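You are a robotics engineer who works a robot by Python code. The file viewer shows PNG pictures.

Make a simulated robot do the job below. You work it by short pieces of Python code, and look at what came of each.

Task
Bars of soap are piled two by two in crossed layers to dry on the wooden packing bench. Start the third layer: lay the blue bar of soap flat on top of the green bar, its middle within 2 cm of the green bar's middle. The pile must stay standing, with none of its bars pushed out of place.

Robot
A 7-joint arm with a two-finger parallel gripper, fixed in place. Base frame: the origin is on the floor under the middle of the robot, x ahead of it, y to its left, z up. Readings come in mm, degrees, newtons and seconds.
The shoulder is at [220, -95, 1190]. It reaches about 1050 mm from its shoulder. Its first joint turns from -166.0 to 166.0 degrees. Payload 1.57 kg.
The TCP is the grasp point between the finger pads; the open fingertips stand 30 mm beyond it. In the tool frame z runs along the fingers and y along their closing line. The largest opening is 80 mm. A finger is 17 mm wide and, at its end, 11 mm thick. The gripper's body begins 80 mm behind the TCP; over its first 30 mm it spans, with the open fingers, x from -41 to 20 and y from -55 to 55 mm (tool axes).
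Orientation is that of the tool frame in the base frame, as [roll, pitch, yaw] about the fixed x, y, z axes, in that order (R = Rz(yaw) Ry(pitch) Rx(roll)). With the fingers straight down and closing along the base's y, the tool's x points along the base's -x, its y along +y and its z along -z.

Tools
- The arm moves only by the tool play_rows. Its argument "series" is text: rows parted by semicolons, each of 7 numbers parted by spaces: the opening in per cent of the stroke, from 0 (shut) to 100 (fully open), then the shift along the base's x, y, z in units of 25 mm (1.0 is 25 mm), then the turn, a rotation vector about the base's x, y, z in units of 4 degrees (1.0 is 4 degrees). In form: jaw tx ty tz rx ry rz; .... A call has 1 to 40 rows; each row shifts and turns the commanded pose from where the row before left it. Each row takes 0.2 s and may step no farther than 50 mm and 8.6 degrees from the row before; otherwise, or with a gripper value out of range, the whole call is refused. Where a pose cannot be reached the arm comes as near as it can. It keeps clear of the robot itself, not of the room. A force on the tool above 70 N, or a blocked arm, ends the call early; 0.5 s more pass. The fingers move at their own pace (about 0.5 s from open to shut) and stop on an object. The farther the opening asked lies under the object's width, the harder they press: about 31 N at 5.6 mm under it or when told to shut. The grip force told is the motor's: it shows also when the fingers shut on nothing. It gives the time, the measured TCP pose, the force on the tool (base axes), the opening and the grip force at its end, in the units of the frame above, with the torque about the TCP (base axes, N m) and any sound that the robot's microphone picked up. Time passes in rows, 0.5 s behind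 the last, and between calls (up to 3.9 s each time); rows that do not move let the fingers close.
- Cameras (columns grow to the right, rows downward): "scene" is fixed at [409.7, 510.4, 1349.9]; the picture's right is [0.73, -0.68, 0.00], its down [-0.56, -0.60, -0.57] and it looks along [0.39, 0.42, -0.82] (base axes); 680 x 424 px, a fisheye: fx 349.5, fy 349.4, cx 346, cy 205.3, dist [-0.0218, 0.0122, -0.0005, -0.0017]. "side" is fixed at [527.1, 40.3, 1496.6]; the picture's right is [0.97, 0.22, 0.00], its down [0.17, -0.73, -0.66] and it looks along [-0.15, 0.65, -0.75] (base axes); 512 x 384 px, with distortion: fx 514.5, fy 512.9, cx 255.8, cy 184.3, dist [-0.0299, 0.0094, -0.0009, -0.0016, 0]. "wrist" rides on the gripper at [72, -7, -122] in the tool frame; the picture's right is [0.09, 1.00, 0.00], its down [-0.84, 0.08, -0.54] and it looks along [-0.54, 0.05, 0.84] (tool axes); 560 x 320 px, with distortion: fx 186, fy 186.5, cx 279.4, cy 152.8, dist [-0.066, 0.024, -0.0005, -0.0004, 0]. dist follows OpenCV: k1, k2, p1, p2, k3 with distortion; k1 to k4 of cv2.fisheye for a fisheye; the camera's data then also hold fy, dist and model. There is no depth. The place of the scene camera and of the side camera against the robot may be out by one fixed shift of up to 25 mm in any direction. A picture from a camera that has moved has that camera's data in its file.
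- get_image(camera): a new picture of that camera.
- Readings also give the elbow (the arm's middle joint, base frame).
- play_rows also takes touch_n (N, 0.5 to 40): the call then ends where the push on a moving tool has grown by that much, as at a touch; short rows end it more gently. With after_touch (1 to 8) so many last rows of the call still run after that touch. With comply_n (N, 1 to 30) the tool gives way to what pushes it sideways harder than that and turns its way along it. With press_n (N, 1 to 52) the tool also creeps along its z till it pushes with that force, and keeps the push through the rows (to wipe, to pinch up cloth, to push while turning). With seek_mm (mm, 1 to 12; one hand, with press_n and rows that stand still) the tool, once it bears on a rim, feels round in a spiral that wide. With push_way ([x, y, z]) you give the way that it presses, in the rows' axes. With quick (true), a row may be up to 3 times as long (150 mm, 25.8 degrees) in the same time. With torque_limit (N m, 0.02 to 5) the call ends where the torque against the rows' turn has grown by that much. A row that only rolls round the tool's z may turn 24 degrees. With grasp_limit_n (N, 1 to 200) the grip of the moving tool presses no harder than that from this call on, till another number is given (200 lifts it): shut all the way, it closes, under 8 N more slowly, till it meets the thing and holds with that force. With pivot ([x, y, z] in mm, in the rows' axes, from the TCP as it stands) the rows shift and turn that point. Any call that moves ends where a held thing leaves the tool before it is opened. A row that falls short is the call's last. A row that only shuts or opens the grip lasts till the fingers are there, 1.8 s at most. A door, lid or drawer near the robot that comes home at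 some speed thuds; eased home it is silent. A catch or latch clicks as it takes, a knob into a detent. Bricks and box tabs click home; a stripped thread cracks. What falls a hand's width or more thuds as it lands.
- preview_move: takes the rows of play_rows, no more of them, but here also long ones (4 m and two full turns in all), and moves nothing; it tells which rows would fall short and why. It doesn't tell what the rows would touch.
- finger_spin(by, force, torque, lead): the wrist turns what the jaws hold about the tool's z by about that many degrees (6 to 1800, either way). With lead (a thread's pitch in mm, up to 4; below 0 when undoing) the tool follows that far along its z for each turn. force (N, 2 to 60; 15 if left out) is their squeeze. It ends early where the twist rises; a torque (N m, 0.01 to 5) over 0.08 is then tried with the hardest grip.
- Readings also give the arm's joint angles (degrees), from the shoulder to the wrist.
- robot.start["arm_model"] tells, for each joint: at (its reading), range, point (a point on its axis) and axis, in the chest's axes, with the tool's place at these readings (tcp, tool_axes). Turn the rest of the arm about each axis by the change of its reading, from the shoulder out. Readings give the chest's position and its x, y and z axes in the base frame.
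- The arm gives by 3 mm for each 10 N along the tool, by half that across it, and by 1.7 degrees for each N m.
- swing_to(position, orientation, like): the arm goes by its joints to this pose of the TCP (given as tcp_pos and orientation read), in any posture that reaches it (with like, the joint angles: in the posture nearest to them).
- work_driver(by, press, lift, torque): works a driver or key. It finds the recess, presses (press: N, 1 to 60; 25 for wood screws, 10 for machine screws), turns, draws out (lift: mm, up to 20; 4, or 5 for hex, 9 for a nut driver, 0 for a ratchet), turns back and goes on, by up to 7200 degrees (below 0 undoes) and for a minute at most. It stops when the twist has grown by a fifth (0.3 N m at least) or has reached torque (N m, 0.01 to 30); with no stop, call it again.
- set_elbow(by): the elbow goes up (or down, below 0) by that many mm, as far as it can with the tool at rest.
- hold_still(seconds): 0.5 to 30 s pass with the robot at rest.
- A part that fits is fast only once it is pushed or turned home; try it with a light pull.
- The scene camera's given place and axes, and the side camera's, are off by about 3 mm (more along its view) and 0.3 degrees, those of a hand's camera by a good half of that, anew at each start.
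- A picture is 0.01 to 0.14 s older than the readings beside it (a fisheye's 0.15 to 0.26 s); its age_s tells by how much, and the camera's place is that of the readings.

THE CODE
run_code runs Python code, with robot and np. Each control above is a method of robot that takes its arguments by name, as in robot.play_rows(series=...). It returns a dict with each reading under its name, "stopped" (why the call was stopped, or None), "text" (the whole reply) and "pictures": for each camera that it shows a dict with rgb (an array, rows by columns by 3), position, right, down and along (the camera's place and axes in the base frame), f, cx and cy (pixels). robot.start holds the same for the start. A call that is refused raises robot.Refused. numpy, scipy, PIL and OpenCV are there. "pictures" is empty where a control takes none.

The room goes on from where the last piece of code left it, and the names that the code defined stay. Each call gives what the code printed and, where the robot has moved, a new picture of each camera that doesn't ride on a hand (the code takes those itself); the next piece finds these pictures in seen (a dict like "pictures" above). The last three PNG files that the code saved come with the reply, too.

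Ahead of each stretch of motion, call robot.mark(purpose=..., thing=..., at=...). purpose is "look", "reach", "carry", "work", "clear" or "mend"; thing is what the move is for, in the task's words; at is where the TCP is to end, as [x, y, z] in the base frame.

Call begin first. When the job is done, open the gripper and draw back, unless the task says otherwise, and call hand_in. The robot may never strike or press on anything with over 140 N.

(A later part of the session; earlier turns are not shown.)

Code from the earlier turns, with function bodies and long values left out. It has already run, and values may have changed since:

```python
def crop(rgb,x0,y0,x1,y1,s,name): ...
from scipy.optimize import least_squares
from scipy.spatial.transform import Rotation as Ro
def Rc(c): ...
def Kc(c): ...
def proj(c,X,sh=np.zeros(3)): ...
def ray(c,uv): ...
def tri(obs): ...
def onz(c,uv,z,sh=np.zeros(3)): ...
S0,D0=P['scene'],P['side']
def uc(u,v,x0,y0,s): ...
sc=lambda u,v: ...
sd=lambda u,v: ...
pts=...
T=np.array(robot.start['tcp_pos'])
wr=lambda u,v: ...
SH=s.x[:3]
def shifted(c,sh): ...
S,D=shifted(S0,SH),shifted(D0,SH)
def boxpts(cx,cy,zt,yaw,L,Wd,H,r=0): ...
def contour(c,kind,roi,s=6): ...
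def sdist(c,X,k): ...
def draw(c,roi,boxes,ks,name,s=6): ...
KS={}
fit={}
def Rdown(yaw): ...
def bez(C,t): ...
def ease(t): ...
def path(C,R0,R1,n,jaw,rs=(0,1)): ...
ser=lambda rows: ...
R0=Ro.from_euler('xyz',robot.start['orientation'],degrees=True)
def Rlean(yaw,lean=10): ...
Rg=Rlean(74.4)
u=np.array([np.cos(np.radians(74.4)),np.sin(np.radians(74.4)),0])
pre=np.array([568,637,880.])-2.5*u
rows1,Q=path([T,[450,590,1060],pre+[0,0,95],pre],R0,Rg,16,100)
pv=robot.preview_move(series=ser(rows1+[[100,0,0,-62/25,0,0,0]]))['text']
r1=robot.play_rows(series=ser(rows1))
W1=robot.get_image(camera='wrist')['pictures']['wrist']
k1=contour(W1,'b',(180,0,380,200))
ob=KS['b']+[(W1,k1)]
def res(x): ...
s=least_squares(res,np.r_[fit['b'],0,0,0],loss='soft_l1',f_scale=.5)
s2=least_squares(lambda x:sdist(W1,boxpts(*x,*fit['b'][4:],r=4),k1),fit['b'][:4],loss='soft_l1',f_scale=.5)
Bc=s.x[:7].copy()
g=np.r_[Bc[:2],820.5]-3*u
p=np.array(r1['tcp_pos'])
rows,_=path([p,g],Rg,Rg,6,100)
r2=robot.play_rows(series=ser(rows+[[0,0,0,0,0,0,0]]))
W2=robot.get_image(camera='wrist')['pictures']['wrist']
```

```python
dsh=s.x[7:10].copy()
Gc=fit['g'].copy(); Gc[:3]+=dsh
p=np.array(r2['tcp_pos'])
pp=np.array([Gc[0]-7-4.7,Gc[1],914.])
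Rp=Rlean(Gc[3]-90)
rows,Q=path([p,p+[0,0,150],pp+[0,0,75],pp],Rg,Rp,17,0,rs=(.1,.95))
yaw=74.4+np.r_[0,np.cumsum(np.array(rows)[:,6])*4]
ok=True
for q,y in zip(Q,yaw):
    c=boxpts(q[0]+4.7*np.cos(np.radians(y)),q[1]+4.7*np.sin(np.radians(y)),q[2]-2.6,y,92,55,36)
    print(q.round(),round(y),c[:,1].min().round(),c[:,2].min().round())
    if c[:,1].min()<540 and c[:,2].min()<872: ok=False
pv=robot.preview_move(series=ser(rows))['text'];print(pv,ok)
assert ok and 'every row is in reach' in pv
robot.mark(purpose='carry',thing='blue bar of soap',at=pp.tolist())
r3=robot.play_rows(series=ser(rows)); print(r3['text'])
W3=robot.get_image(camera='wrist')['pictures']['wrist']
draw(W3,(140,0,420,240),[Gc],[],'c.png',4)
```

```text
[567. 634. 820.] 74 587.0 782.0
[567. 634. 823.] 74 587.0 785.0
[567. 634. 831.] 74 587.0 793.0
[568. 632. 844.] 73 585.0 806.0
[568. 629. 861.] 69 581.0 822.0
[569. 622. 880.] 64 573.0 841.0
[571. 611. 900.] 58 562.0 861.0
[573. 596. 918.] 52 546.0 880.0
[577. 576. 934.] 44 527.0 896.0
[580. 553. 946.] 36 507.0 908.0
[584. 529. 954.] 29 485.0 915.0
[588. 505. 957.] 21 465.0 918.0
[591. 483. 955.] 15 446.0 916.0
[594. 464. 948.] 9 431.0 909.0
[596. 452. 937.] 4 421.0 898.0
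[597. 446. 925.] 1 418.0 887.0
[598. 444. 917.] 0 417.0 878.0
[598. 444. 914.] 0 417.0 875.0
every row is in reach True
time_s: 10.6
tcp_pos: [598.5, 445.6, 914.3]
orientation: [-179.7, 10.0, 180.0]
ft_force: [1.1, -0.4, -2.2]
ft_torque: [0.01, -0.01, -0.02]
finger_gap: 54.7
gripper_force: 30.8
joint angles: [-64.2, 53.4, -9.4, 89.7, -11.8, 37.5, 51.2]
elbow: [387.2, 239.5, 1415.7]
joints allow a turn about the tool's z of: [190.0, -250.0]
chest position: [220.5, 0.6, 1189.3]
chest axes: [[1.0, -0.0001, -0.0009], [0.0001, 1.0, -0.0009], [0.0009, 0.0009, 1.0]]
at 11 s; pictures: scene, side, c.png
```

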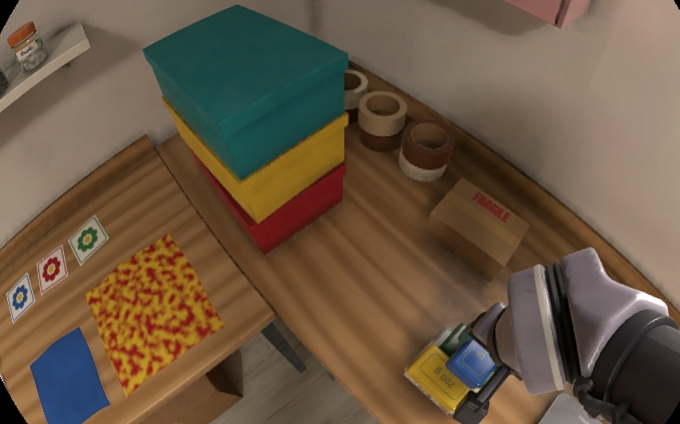

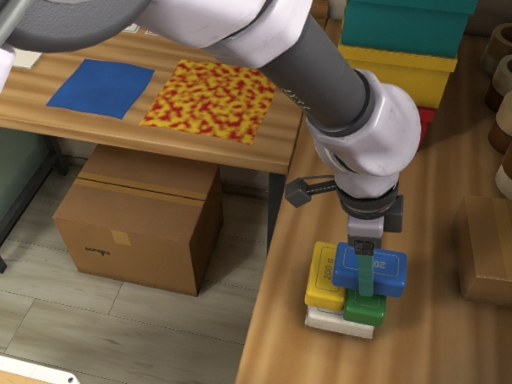

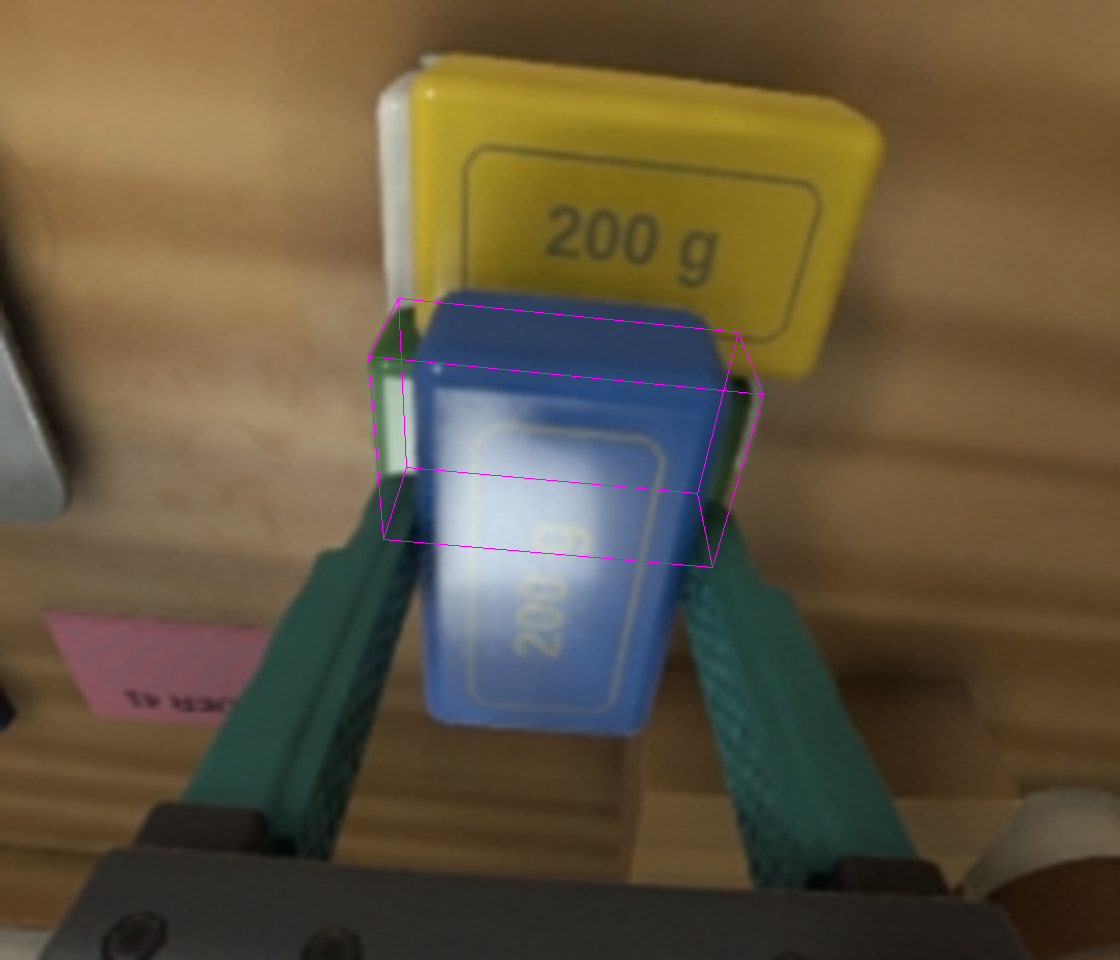

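```python
rows=[[0,-.3/25,-.35/25,-d/25,0,0,0] for d in(4,4.5,4,2.5)]+[[0,0,0,-1.1/25,0,0,0]]*11
robot.mark(purpose='carry',thing='blue bar of soap',at=[597.3,444.2,894])
r4=robot.play_rows(series=ser(rows),touch_n=2.5); print(r4['text'])
W4=robot.get_image(camera='wrist')['pictures']['wrist']
D4=robot.get_image(camera='side')['pictures']['side']
draw(W4,(140,0,420,240),[Gc],[],'c.png',4)
crop(D4['rgb'],290,220,430,350,7,'b.png')
```

```text
time_s: 12.5
tcp_pos: [596.9, 443.2, 897.8]
orientation: [-179.7, 10.0, 180.0]
ft_force: [0.1, -0.3, -1.1]
ft_torque: [0.01, 0.03, 0.05]
finger_gap: 54.7
gripper_force: 31.0
joint angles: [-64.1, 54.8, -9.3, 89.8, -11.3, 35.7, 51.8]
elbow: [389.2, 242.8, 1407.3]
joints allow a turn about the tool's z of: [180.0, -260.0]
chest position: [220.5, 0.6, 1189.3]
chest axes: [[1.0, 0.0, -0.0009], [0.0, 1.0, -0.0008], [0.0009, 0.0008, 1.0]]
stopped in row 7: the force on the tool changed by as much as was asked; the commanded pose now lies on the row's line, as far along as the tool got
at 13 s; pictures: scene, side, c.png, b.png
```

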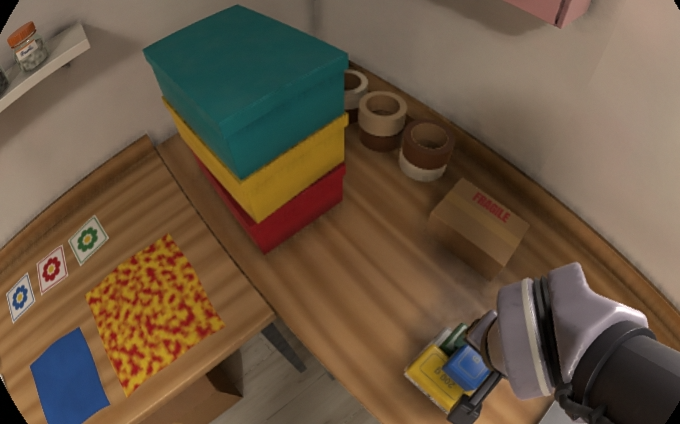

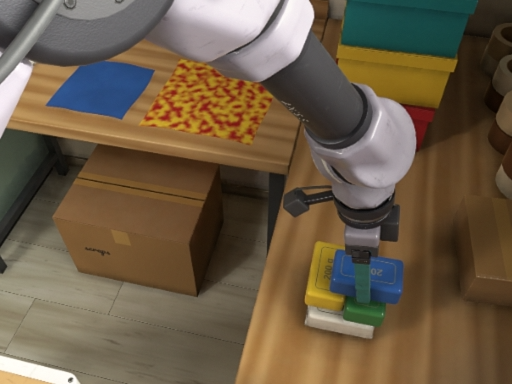

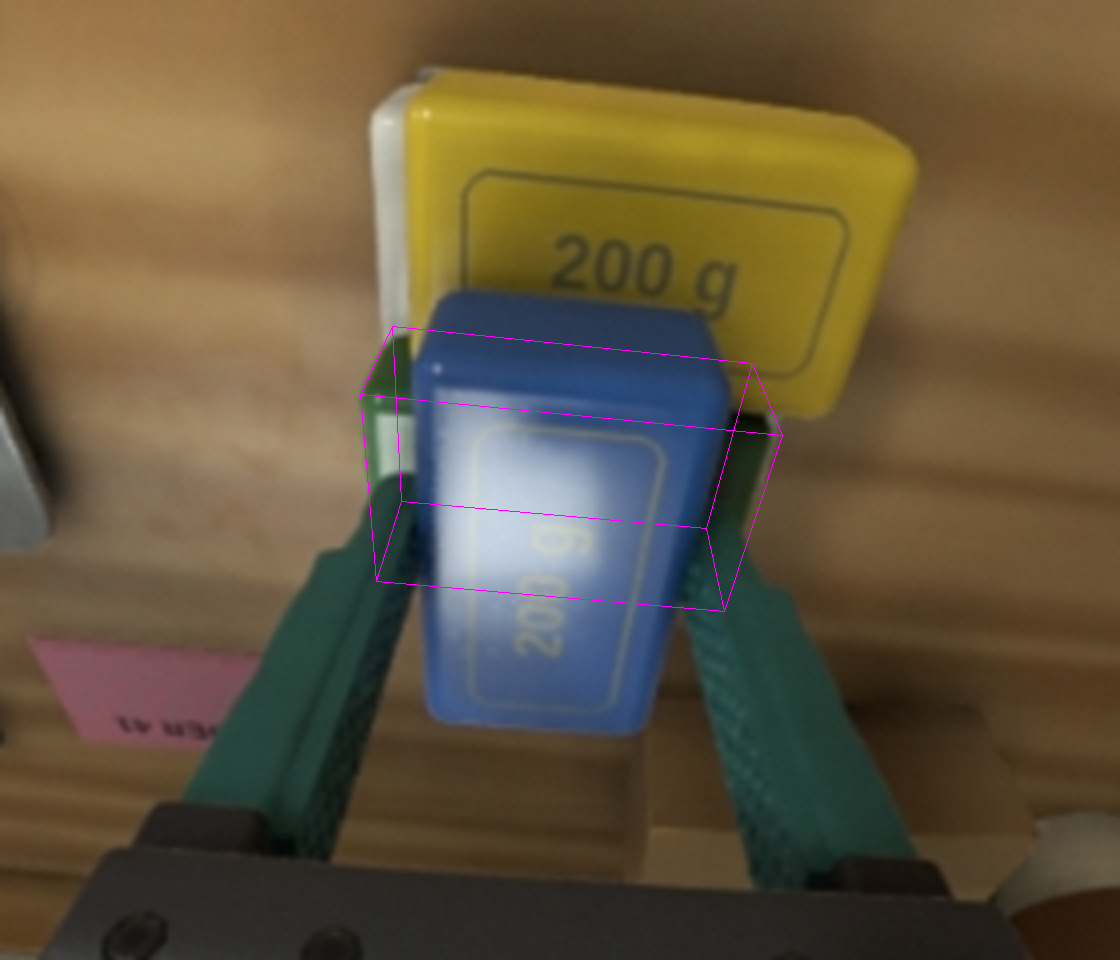

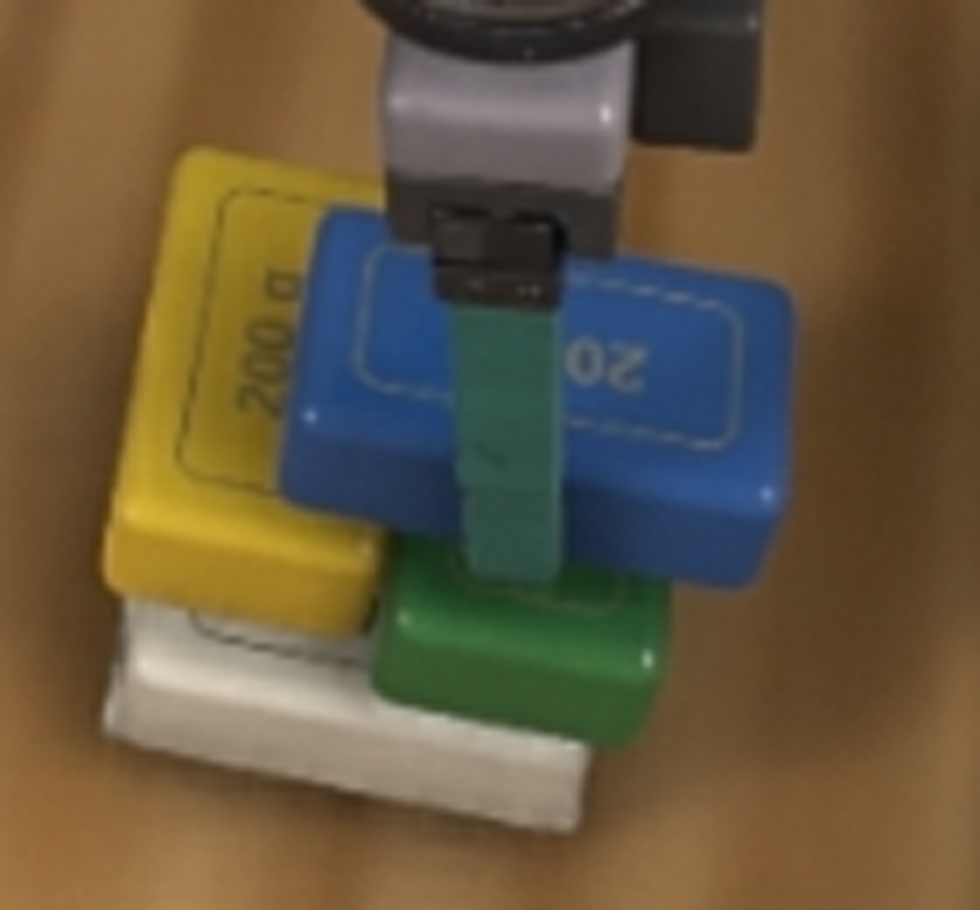

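```python
h=robot.hold_still(seconds=0.6); print(h['text'])
S2,D2=shifted(S,dsh),shifted(D,dsh)
w4=lambda u,v:uc(u,v,140,0,4)
yw4={'y2':(855,212),'y3':(462,168),'y1':(797,380)}
yw3={'y2':(826,182),'y3':(464,144),'y1':(779,345)}
for k in yw4: print(k,*tri([(S2,sc(*pts[k][0])),(D2,sd(*pts[k][1])),(W4,w4(*yw4[k])),(W3,w4(*yw3[k]))]))
gp={'g2':((782,575),(476,595)),'g3':((1003,765),(441,862)),'g4':((1072,665),(594,892))}
for k,(a,b) in gp.items(): print(k,*tri([(S2,sc(*a)),(D2,sd(*b))]))
crop(S0['rgb'],400,315,512,420,10,'a.png')
crop(D0['rgb'],298,235,395,345,10,'b.png')
```

```text
time_s: 13.1
tcp_pos: [596.9, 443.3, 897.8]
orientation: [-179.7, 10.0, 180.0]
ft_force: [0.6, -0.2, -1.3]
mean force: [0.08, -0.2, -1.36]
ft_torque: [0.03, 0.01, 0.02]
finger_gap: 54.7
gripper_force: 30.9
joint angles: [-64.2, 54.8, -9.3, 89.8, -11.3, 35.7, 51.8]
elbow: [389.2, 242.8, 1407.3]
chest position: [220.5, 0.6, 1189.3]
chest axes: [[1.0, 0.0, -0.0009], [0.0, 1.0, -0.0008], [0.0009, 0.0008, 1.0]]
y2 [536.68510927 492.35561826 858.10133008] [array([-0.2,  1.1]), array([0.5, 0.4]), array([1. , 0.7]), array([0.8, 0.4])]
y3 [536.73299494 419.92465736 858.30337244] [array([-0.6,  0.8]), array([ 0.7, -0.1]), array([0. , 0.7]), array([-0.1, -0. ])]
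y1 [569.04561273 491.08414951 860.87668821] [array([0. , 0.9]), array([0.2, 0.7]), array([1.6, 1.2]), array([ 0.5, -0. ])]
g2 [592.57295526 481.24473562 858.82138966] [array([-0.1,  0.1]), array([ 0.1, -0. ])]
g3 [592.67104408 407.06377026 859.35495526] [array([-0.4,  0.8]), array([ 0.9, -0.2])]
g4 [626.54298008 408.67270498 855.50508742] [array([ 0. , -0.1]), array([-0.1,  0. ])]
at 13 s; pictures: scene, side, a.png, b.png
```

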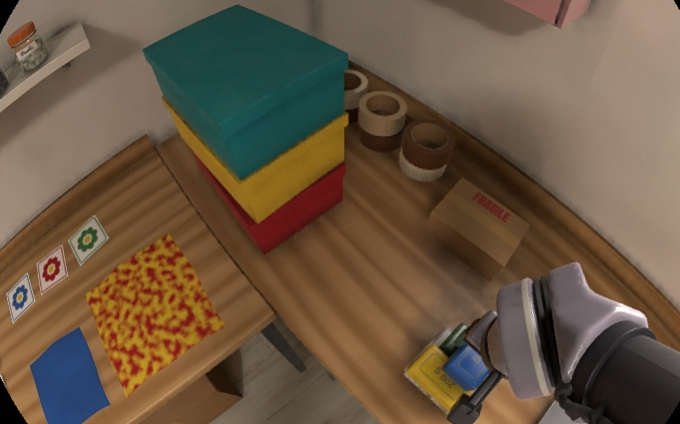

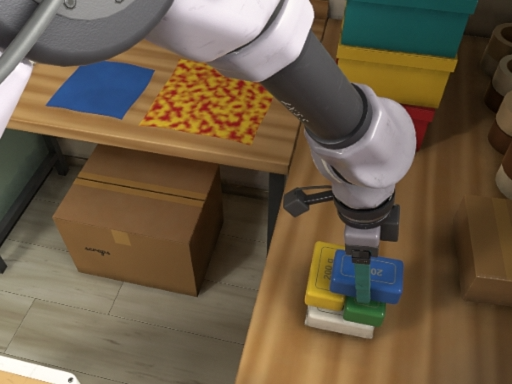

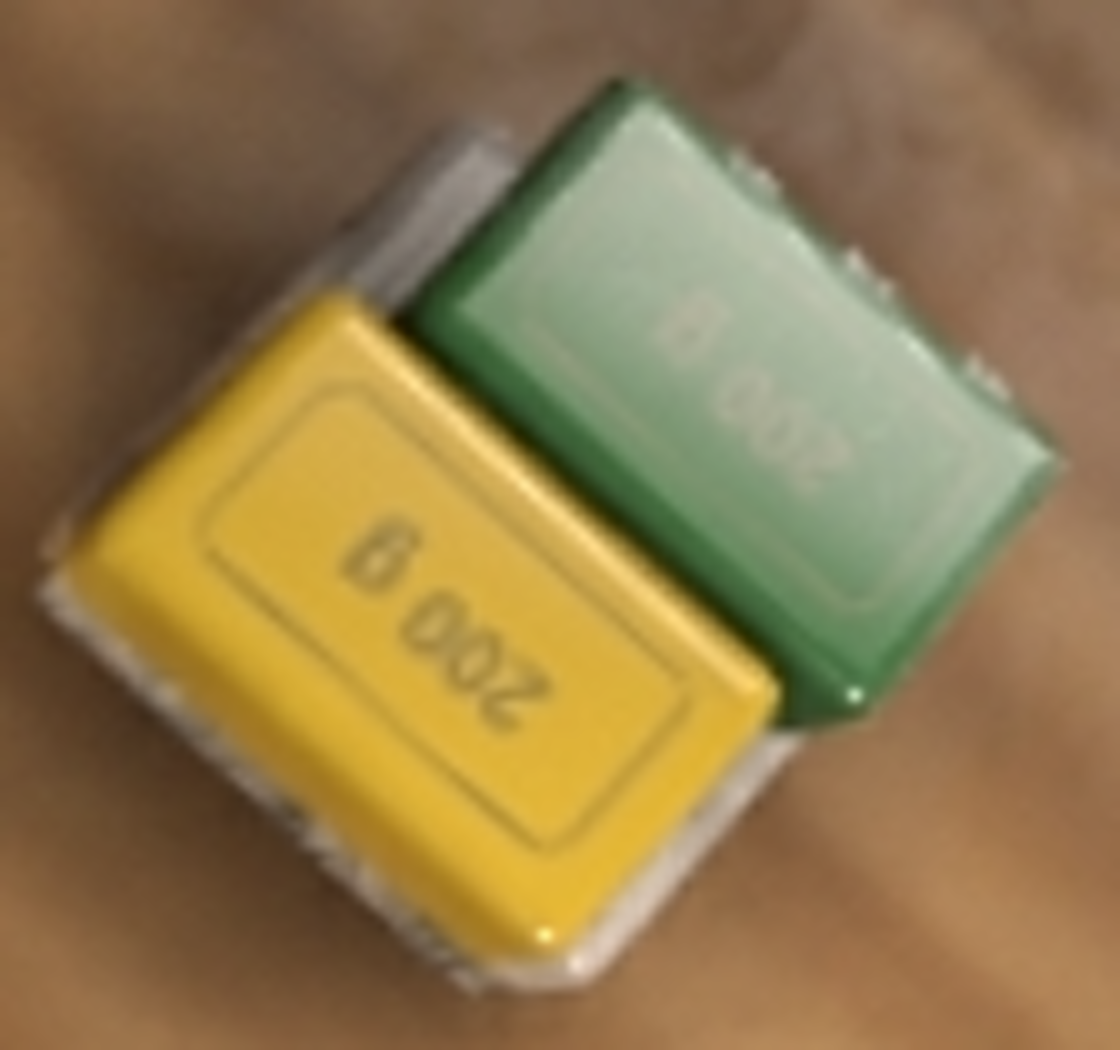

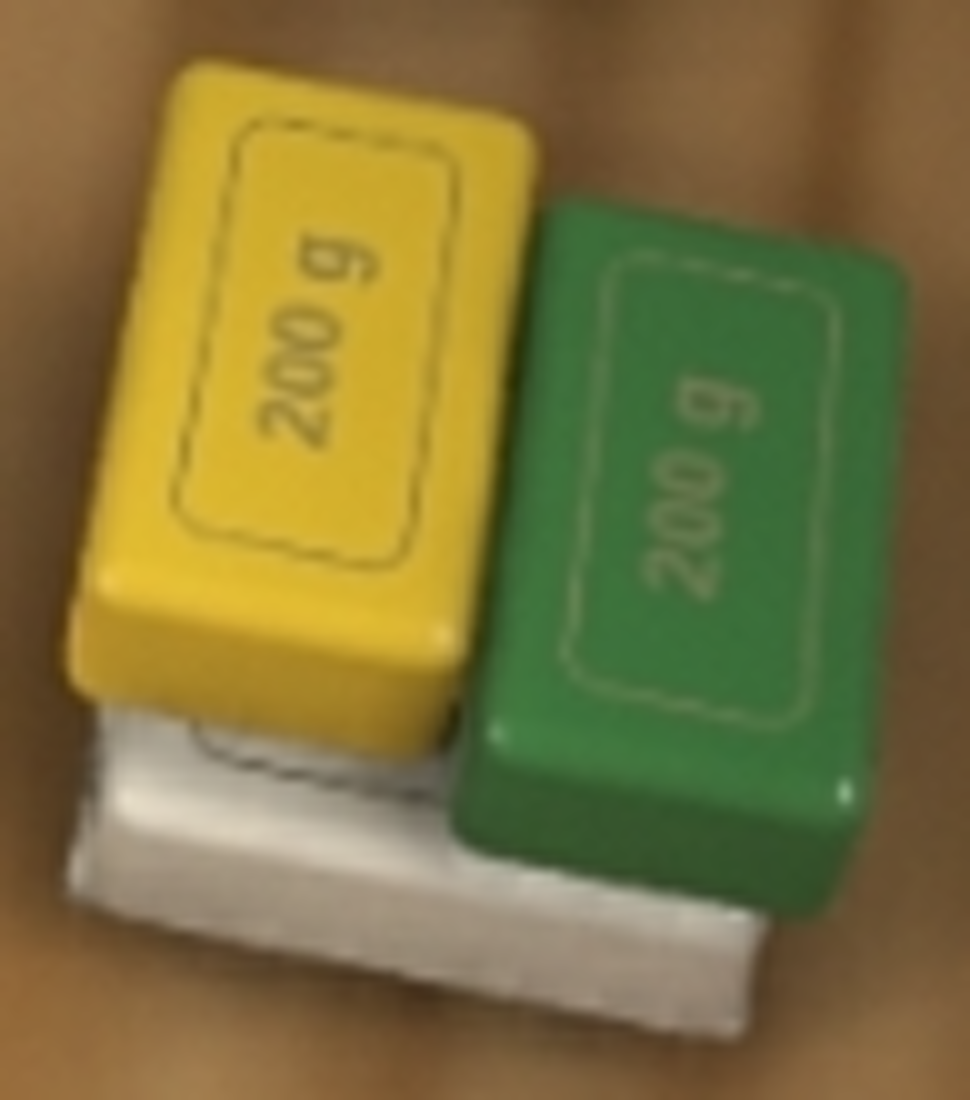

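```python
robot.mark(purpose='carry',thing='blue bar of soap',at=[596.9,443.3,895.5])
r5=robot.play_rows(series=ser([[0,0,0,-.7/25,0,0,0]]*8),touch_n=4); print(r5['text'])
D5=robot.get_image(camera='side')['pictures']['side']
crop(D5['rgb'],290,220,430,350,7,'b.png')
```

```text
time_s: 14.5
tcp_pos: [596.9, 443.2, 897.7]
orientation: [-179.7, 9.9, 180.0]
ft_force: [-0.4, 0.4, -0.5]
ft_torque: [0.02, 0.05, 0.03]
finger_gap: 54.7
gripper_force: 31.1
joint angles: [-64.1, 54.8, -9.3, 89.8, -11.3, 35.7, 51.8]
elbow: [389.2, 242.8, 1407.3]
joints allow a turn about the tool's z of: [180.0, -260.0]
chest position: [220.5, 0.5, 1189.3]
chest axes: [[1.0, 0.0, -0.0009], [0.0, 1.0, -0.0008], [0.0009, 0.0008, 1.0]]
stopped in row 4: the force on the tool changed by as much as was asked; the commanded pose now lies on the row's line, as far along as the tool got
at 14 s; pictures: scene, side, b.png
```

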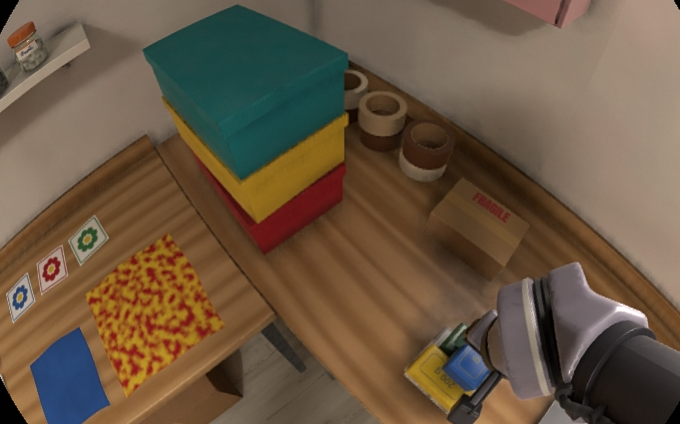

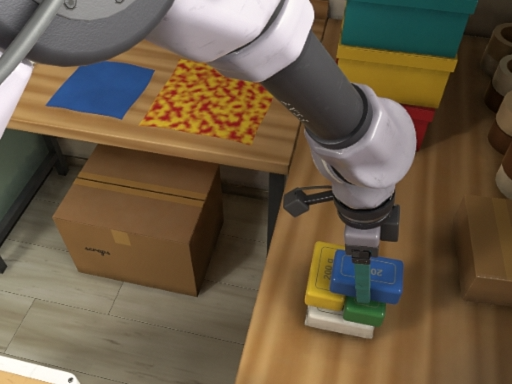

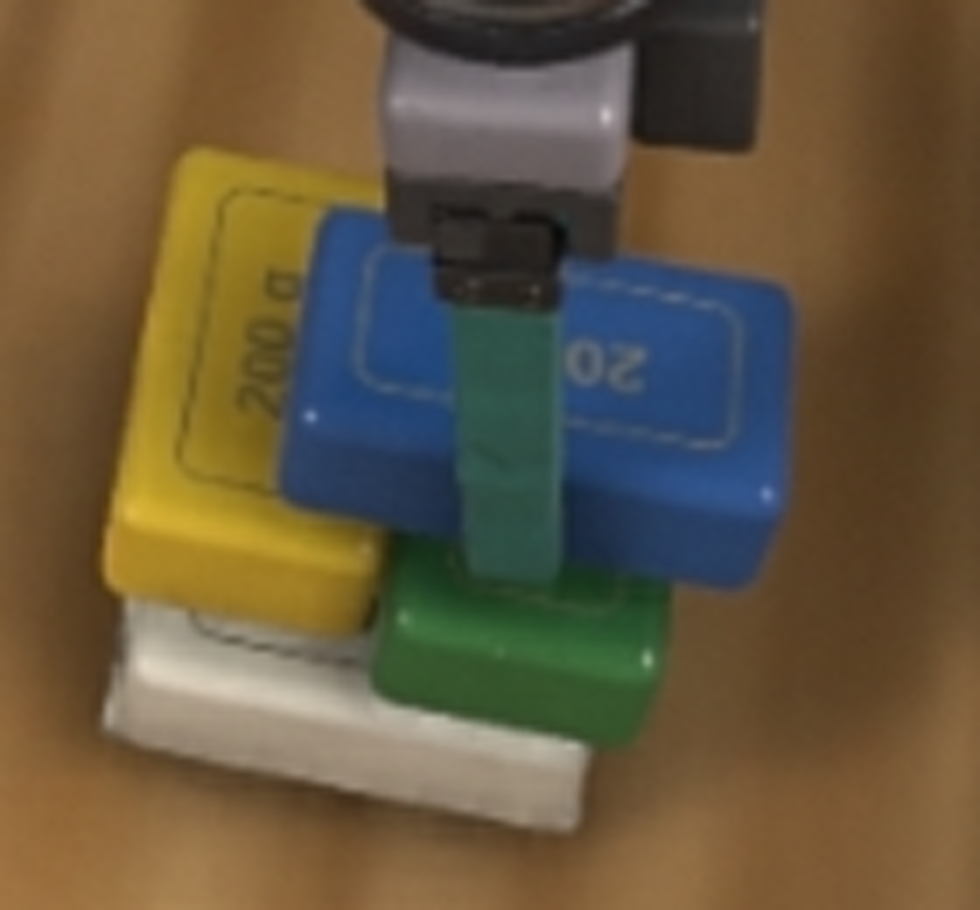

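```python
p=np.array(r5['tcp_pos']); e=p+[-35,0,125]
rows,_=path([p,p+[0,0,75],e],Rp,Rp,8,100)
robot.mark(purpose='clear',thing='blue bar of soap',at=e.tolist())
r6=robot.play_rows(series=ser([[100,0,0,0,0,0,0]]+rows)); print(r6['text'])
W6=robot.get_image(camera='wrist')['pictures']['wrist']
D6=shifted(robot.get_image(camera='side')['pictures']['side'],SH+dsh)
S6=shifted(robot.get_image(camera='scene')['pictures']['scene'],SH+dsh)
ob=[(D6,contour(D6,'b',(300,235,430,330))),(W6,contour(W6,'b',(220,40,340,200)))]
sf=least_squares(lambda x:np.concatenate([sdist(c,boxpts(*x,*Bc[4:],r=4),k) for c,k in ob]),[602,444,895,.1],loss='cauchy',f_scale=.5)
print('blue',sf.x.round(1),'green',Gc.round(1),'off',np.linalg.norm(sf.x[:2]-Gc[:2]).round(1))
draw(W6,(180,30,380,210),[np.r_[sf.x,Bc[4:]],Gc],[],'c.png',5)
a=np.concatenate([D0['rgb'][225:350,295:420],D6['rgb'][225:350,295:420]],1);crop(a,0,0,250,125,6,'b.png')
```

```text
time_s: 16.9
tcp_pos: [562.8, 442.9, 1022.6]
orientation: [-179.7, 9.9, 180.0]
ft_force: [-0.3, 0.6, 0.1]
ft_torque: [0.0, -0.02, -0.01]
finger_gap: 79.9
gripper_force: 0.1
joint angles: [-68.1, 41.7, -10.8, 94.0, -14.7, 46.7, 50.0]
elbow: [345.3, 196.1, 1486.5]
joints allow a turn about the tool's z of: [230.0, -250.0]
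chest position: [220.4, 0.4, 1189.3]
chest axes: [[1.0, 0.0, -0.0008], [0.0, 1.0, -0.0007], [0.0008, 0.0007, 1.0]]
blue [ 6.021e+02  4.416e+02  8.956e+02 -3.000e-01] green [609.4 444.4 857.1  89.7  93.5  53.6  37.6] off 7.7
at 17 s; pictures: scene, side, c.png, b.png
```

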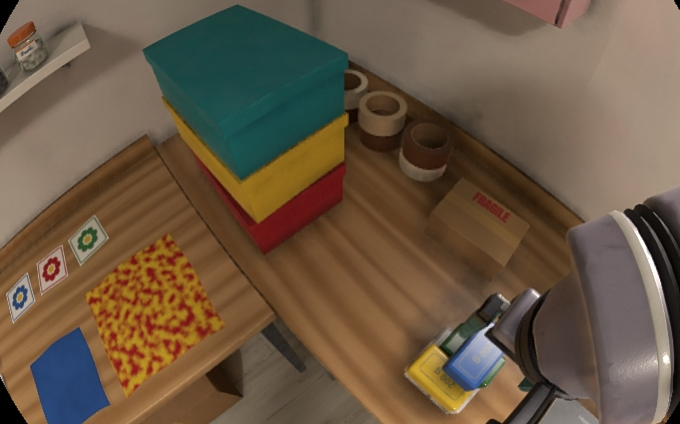

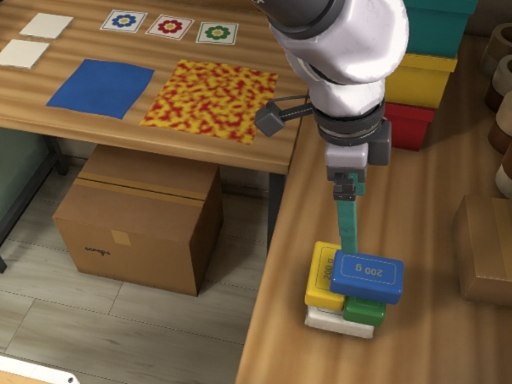

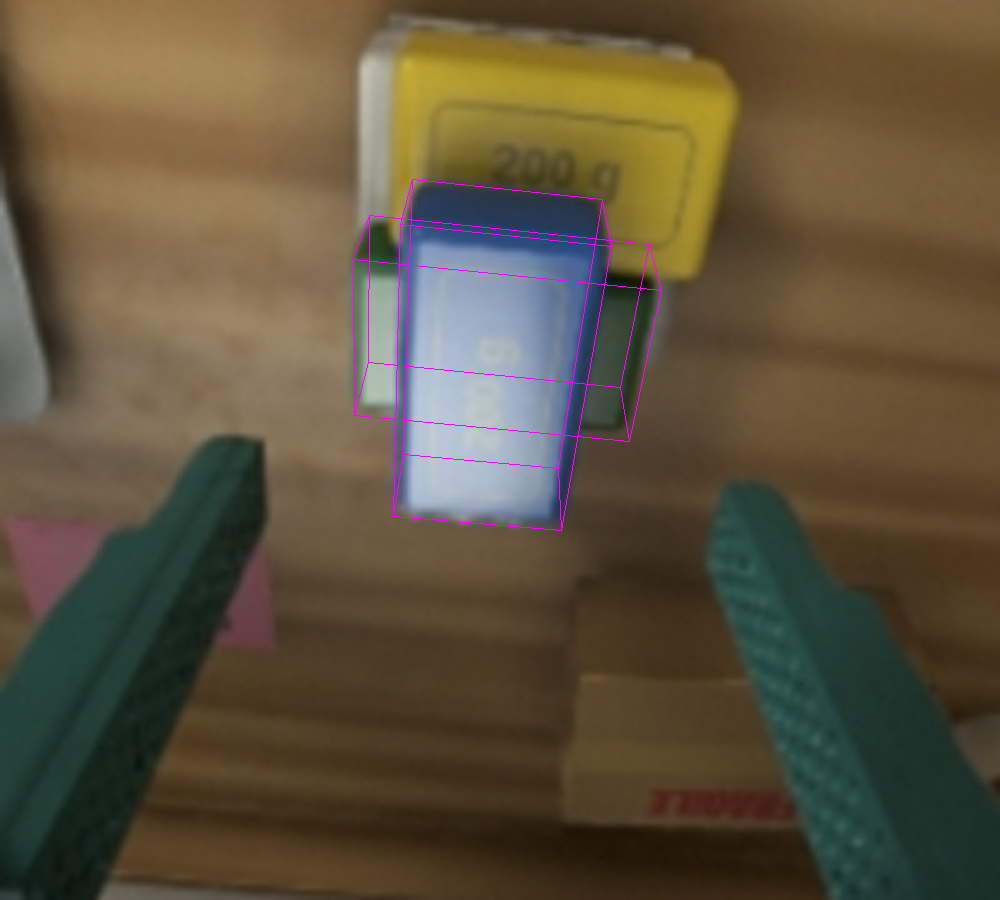

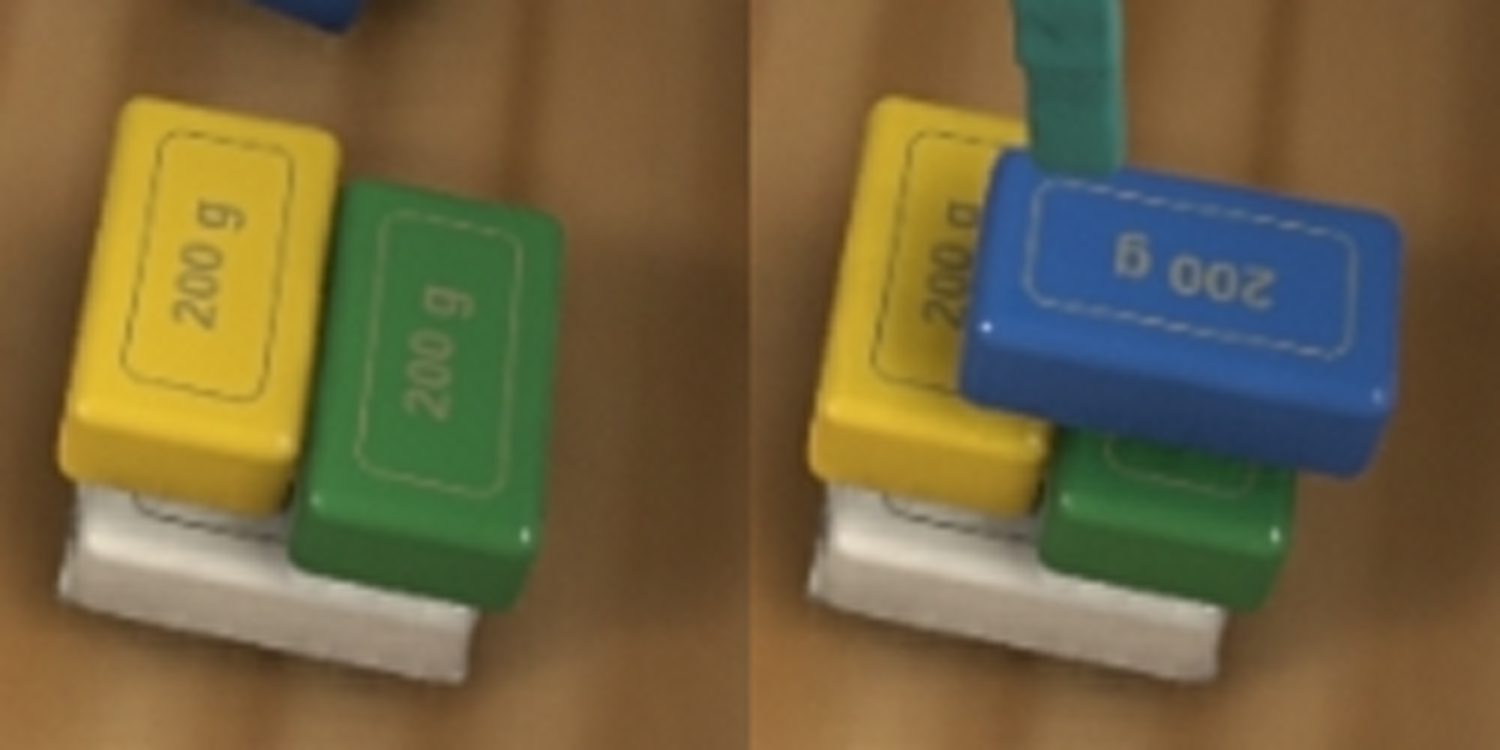

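Request:
hand_in()

```text
Handed in.
```

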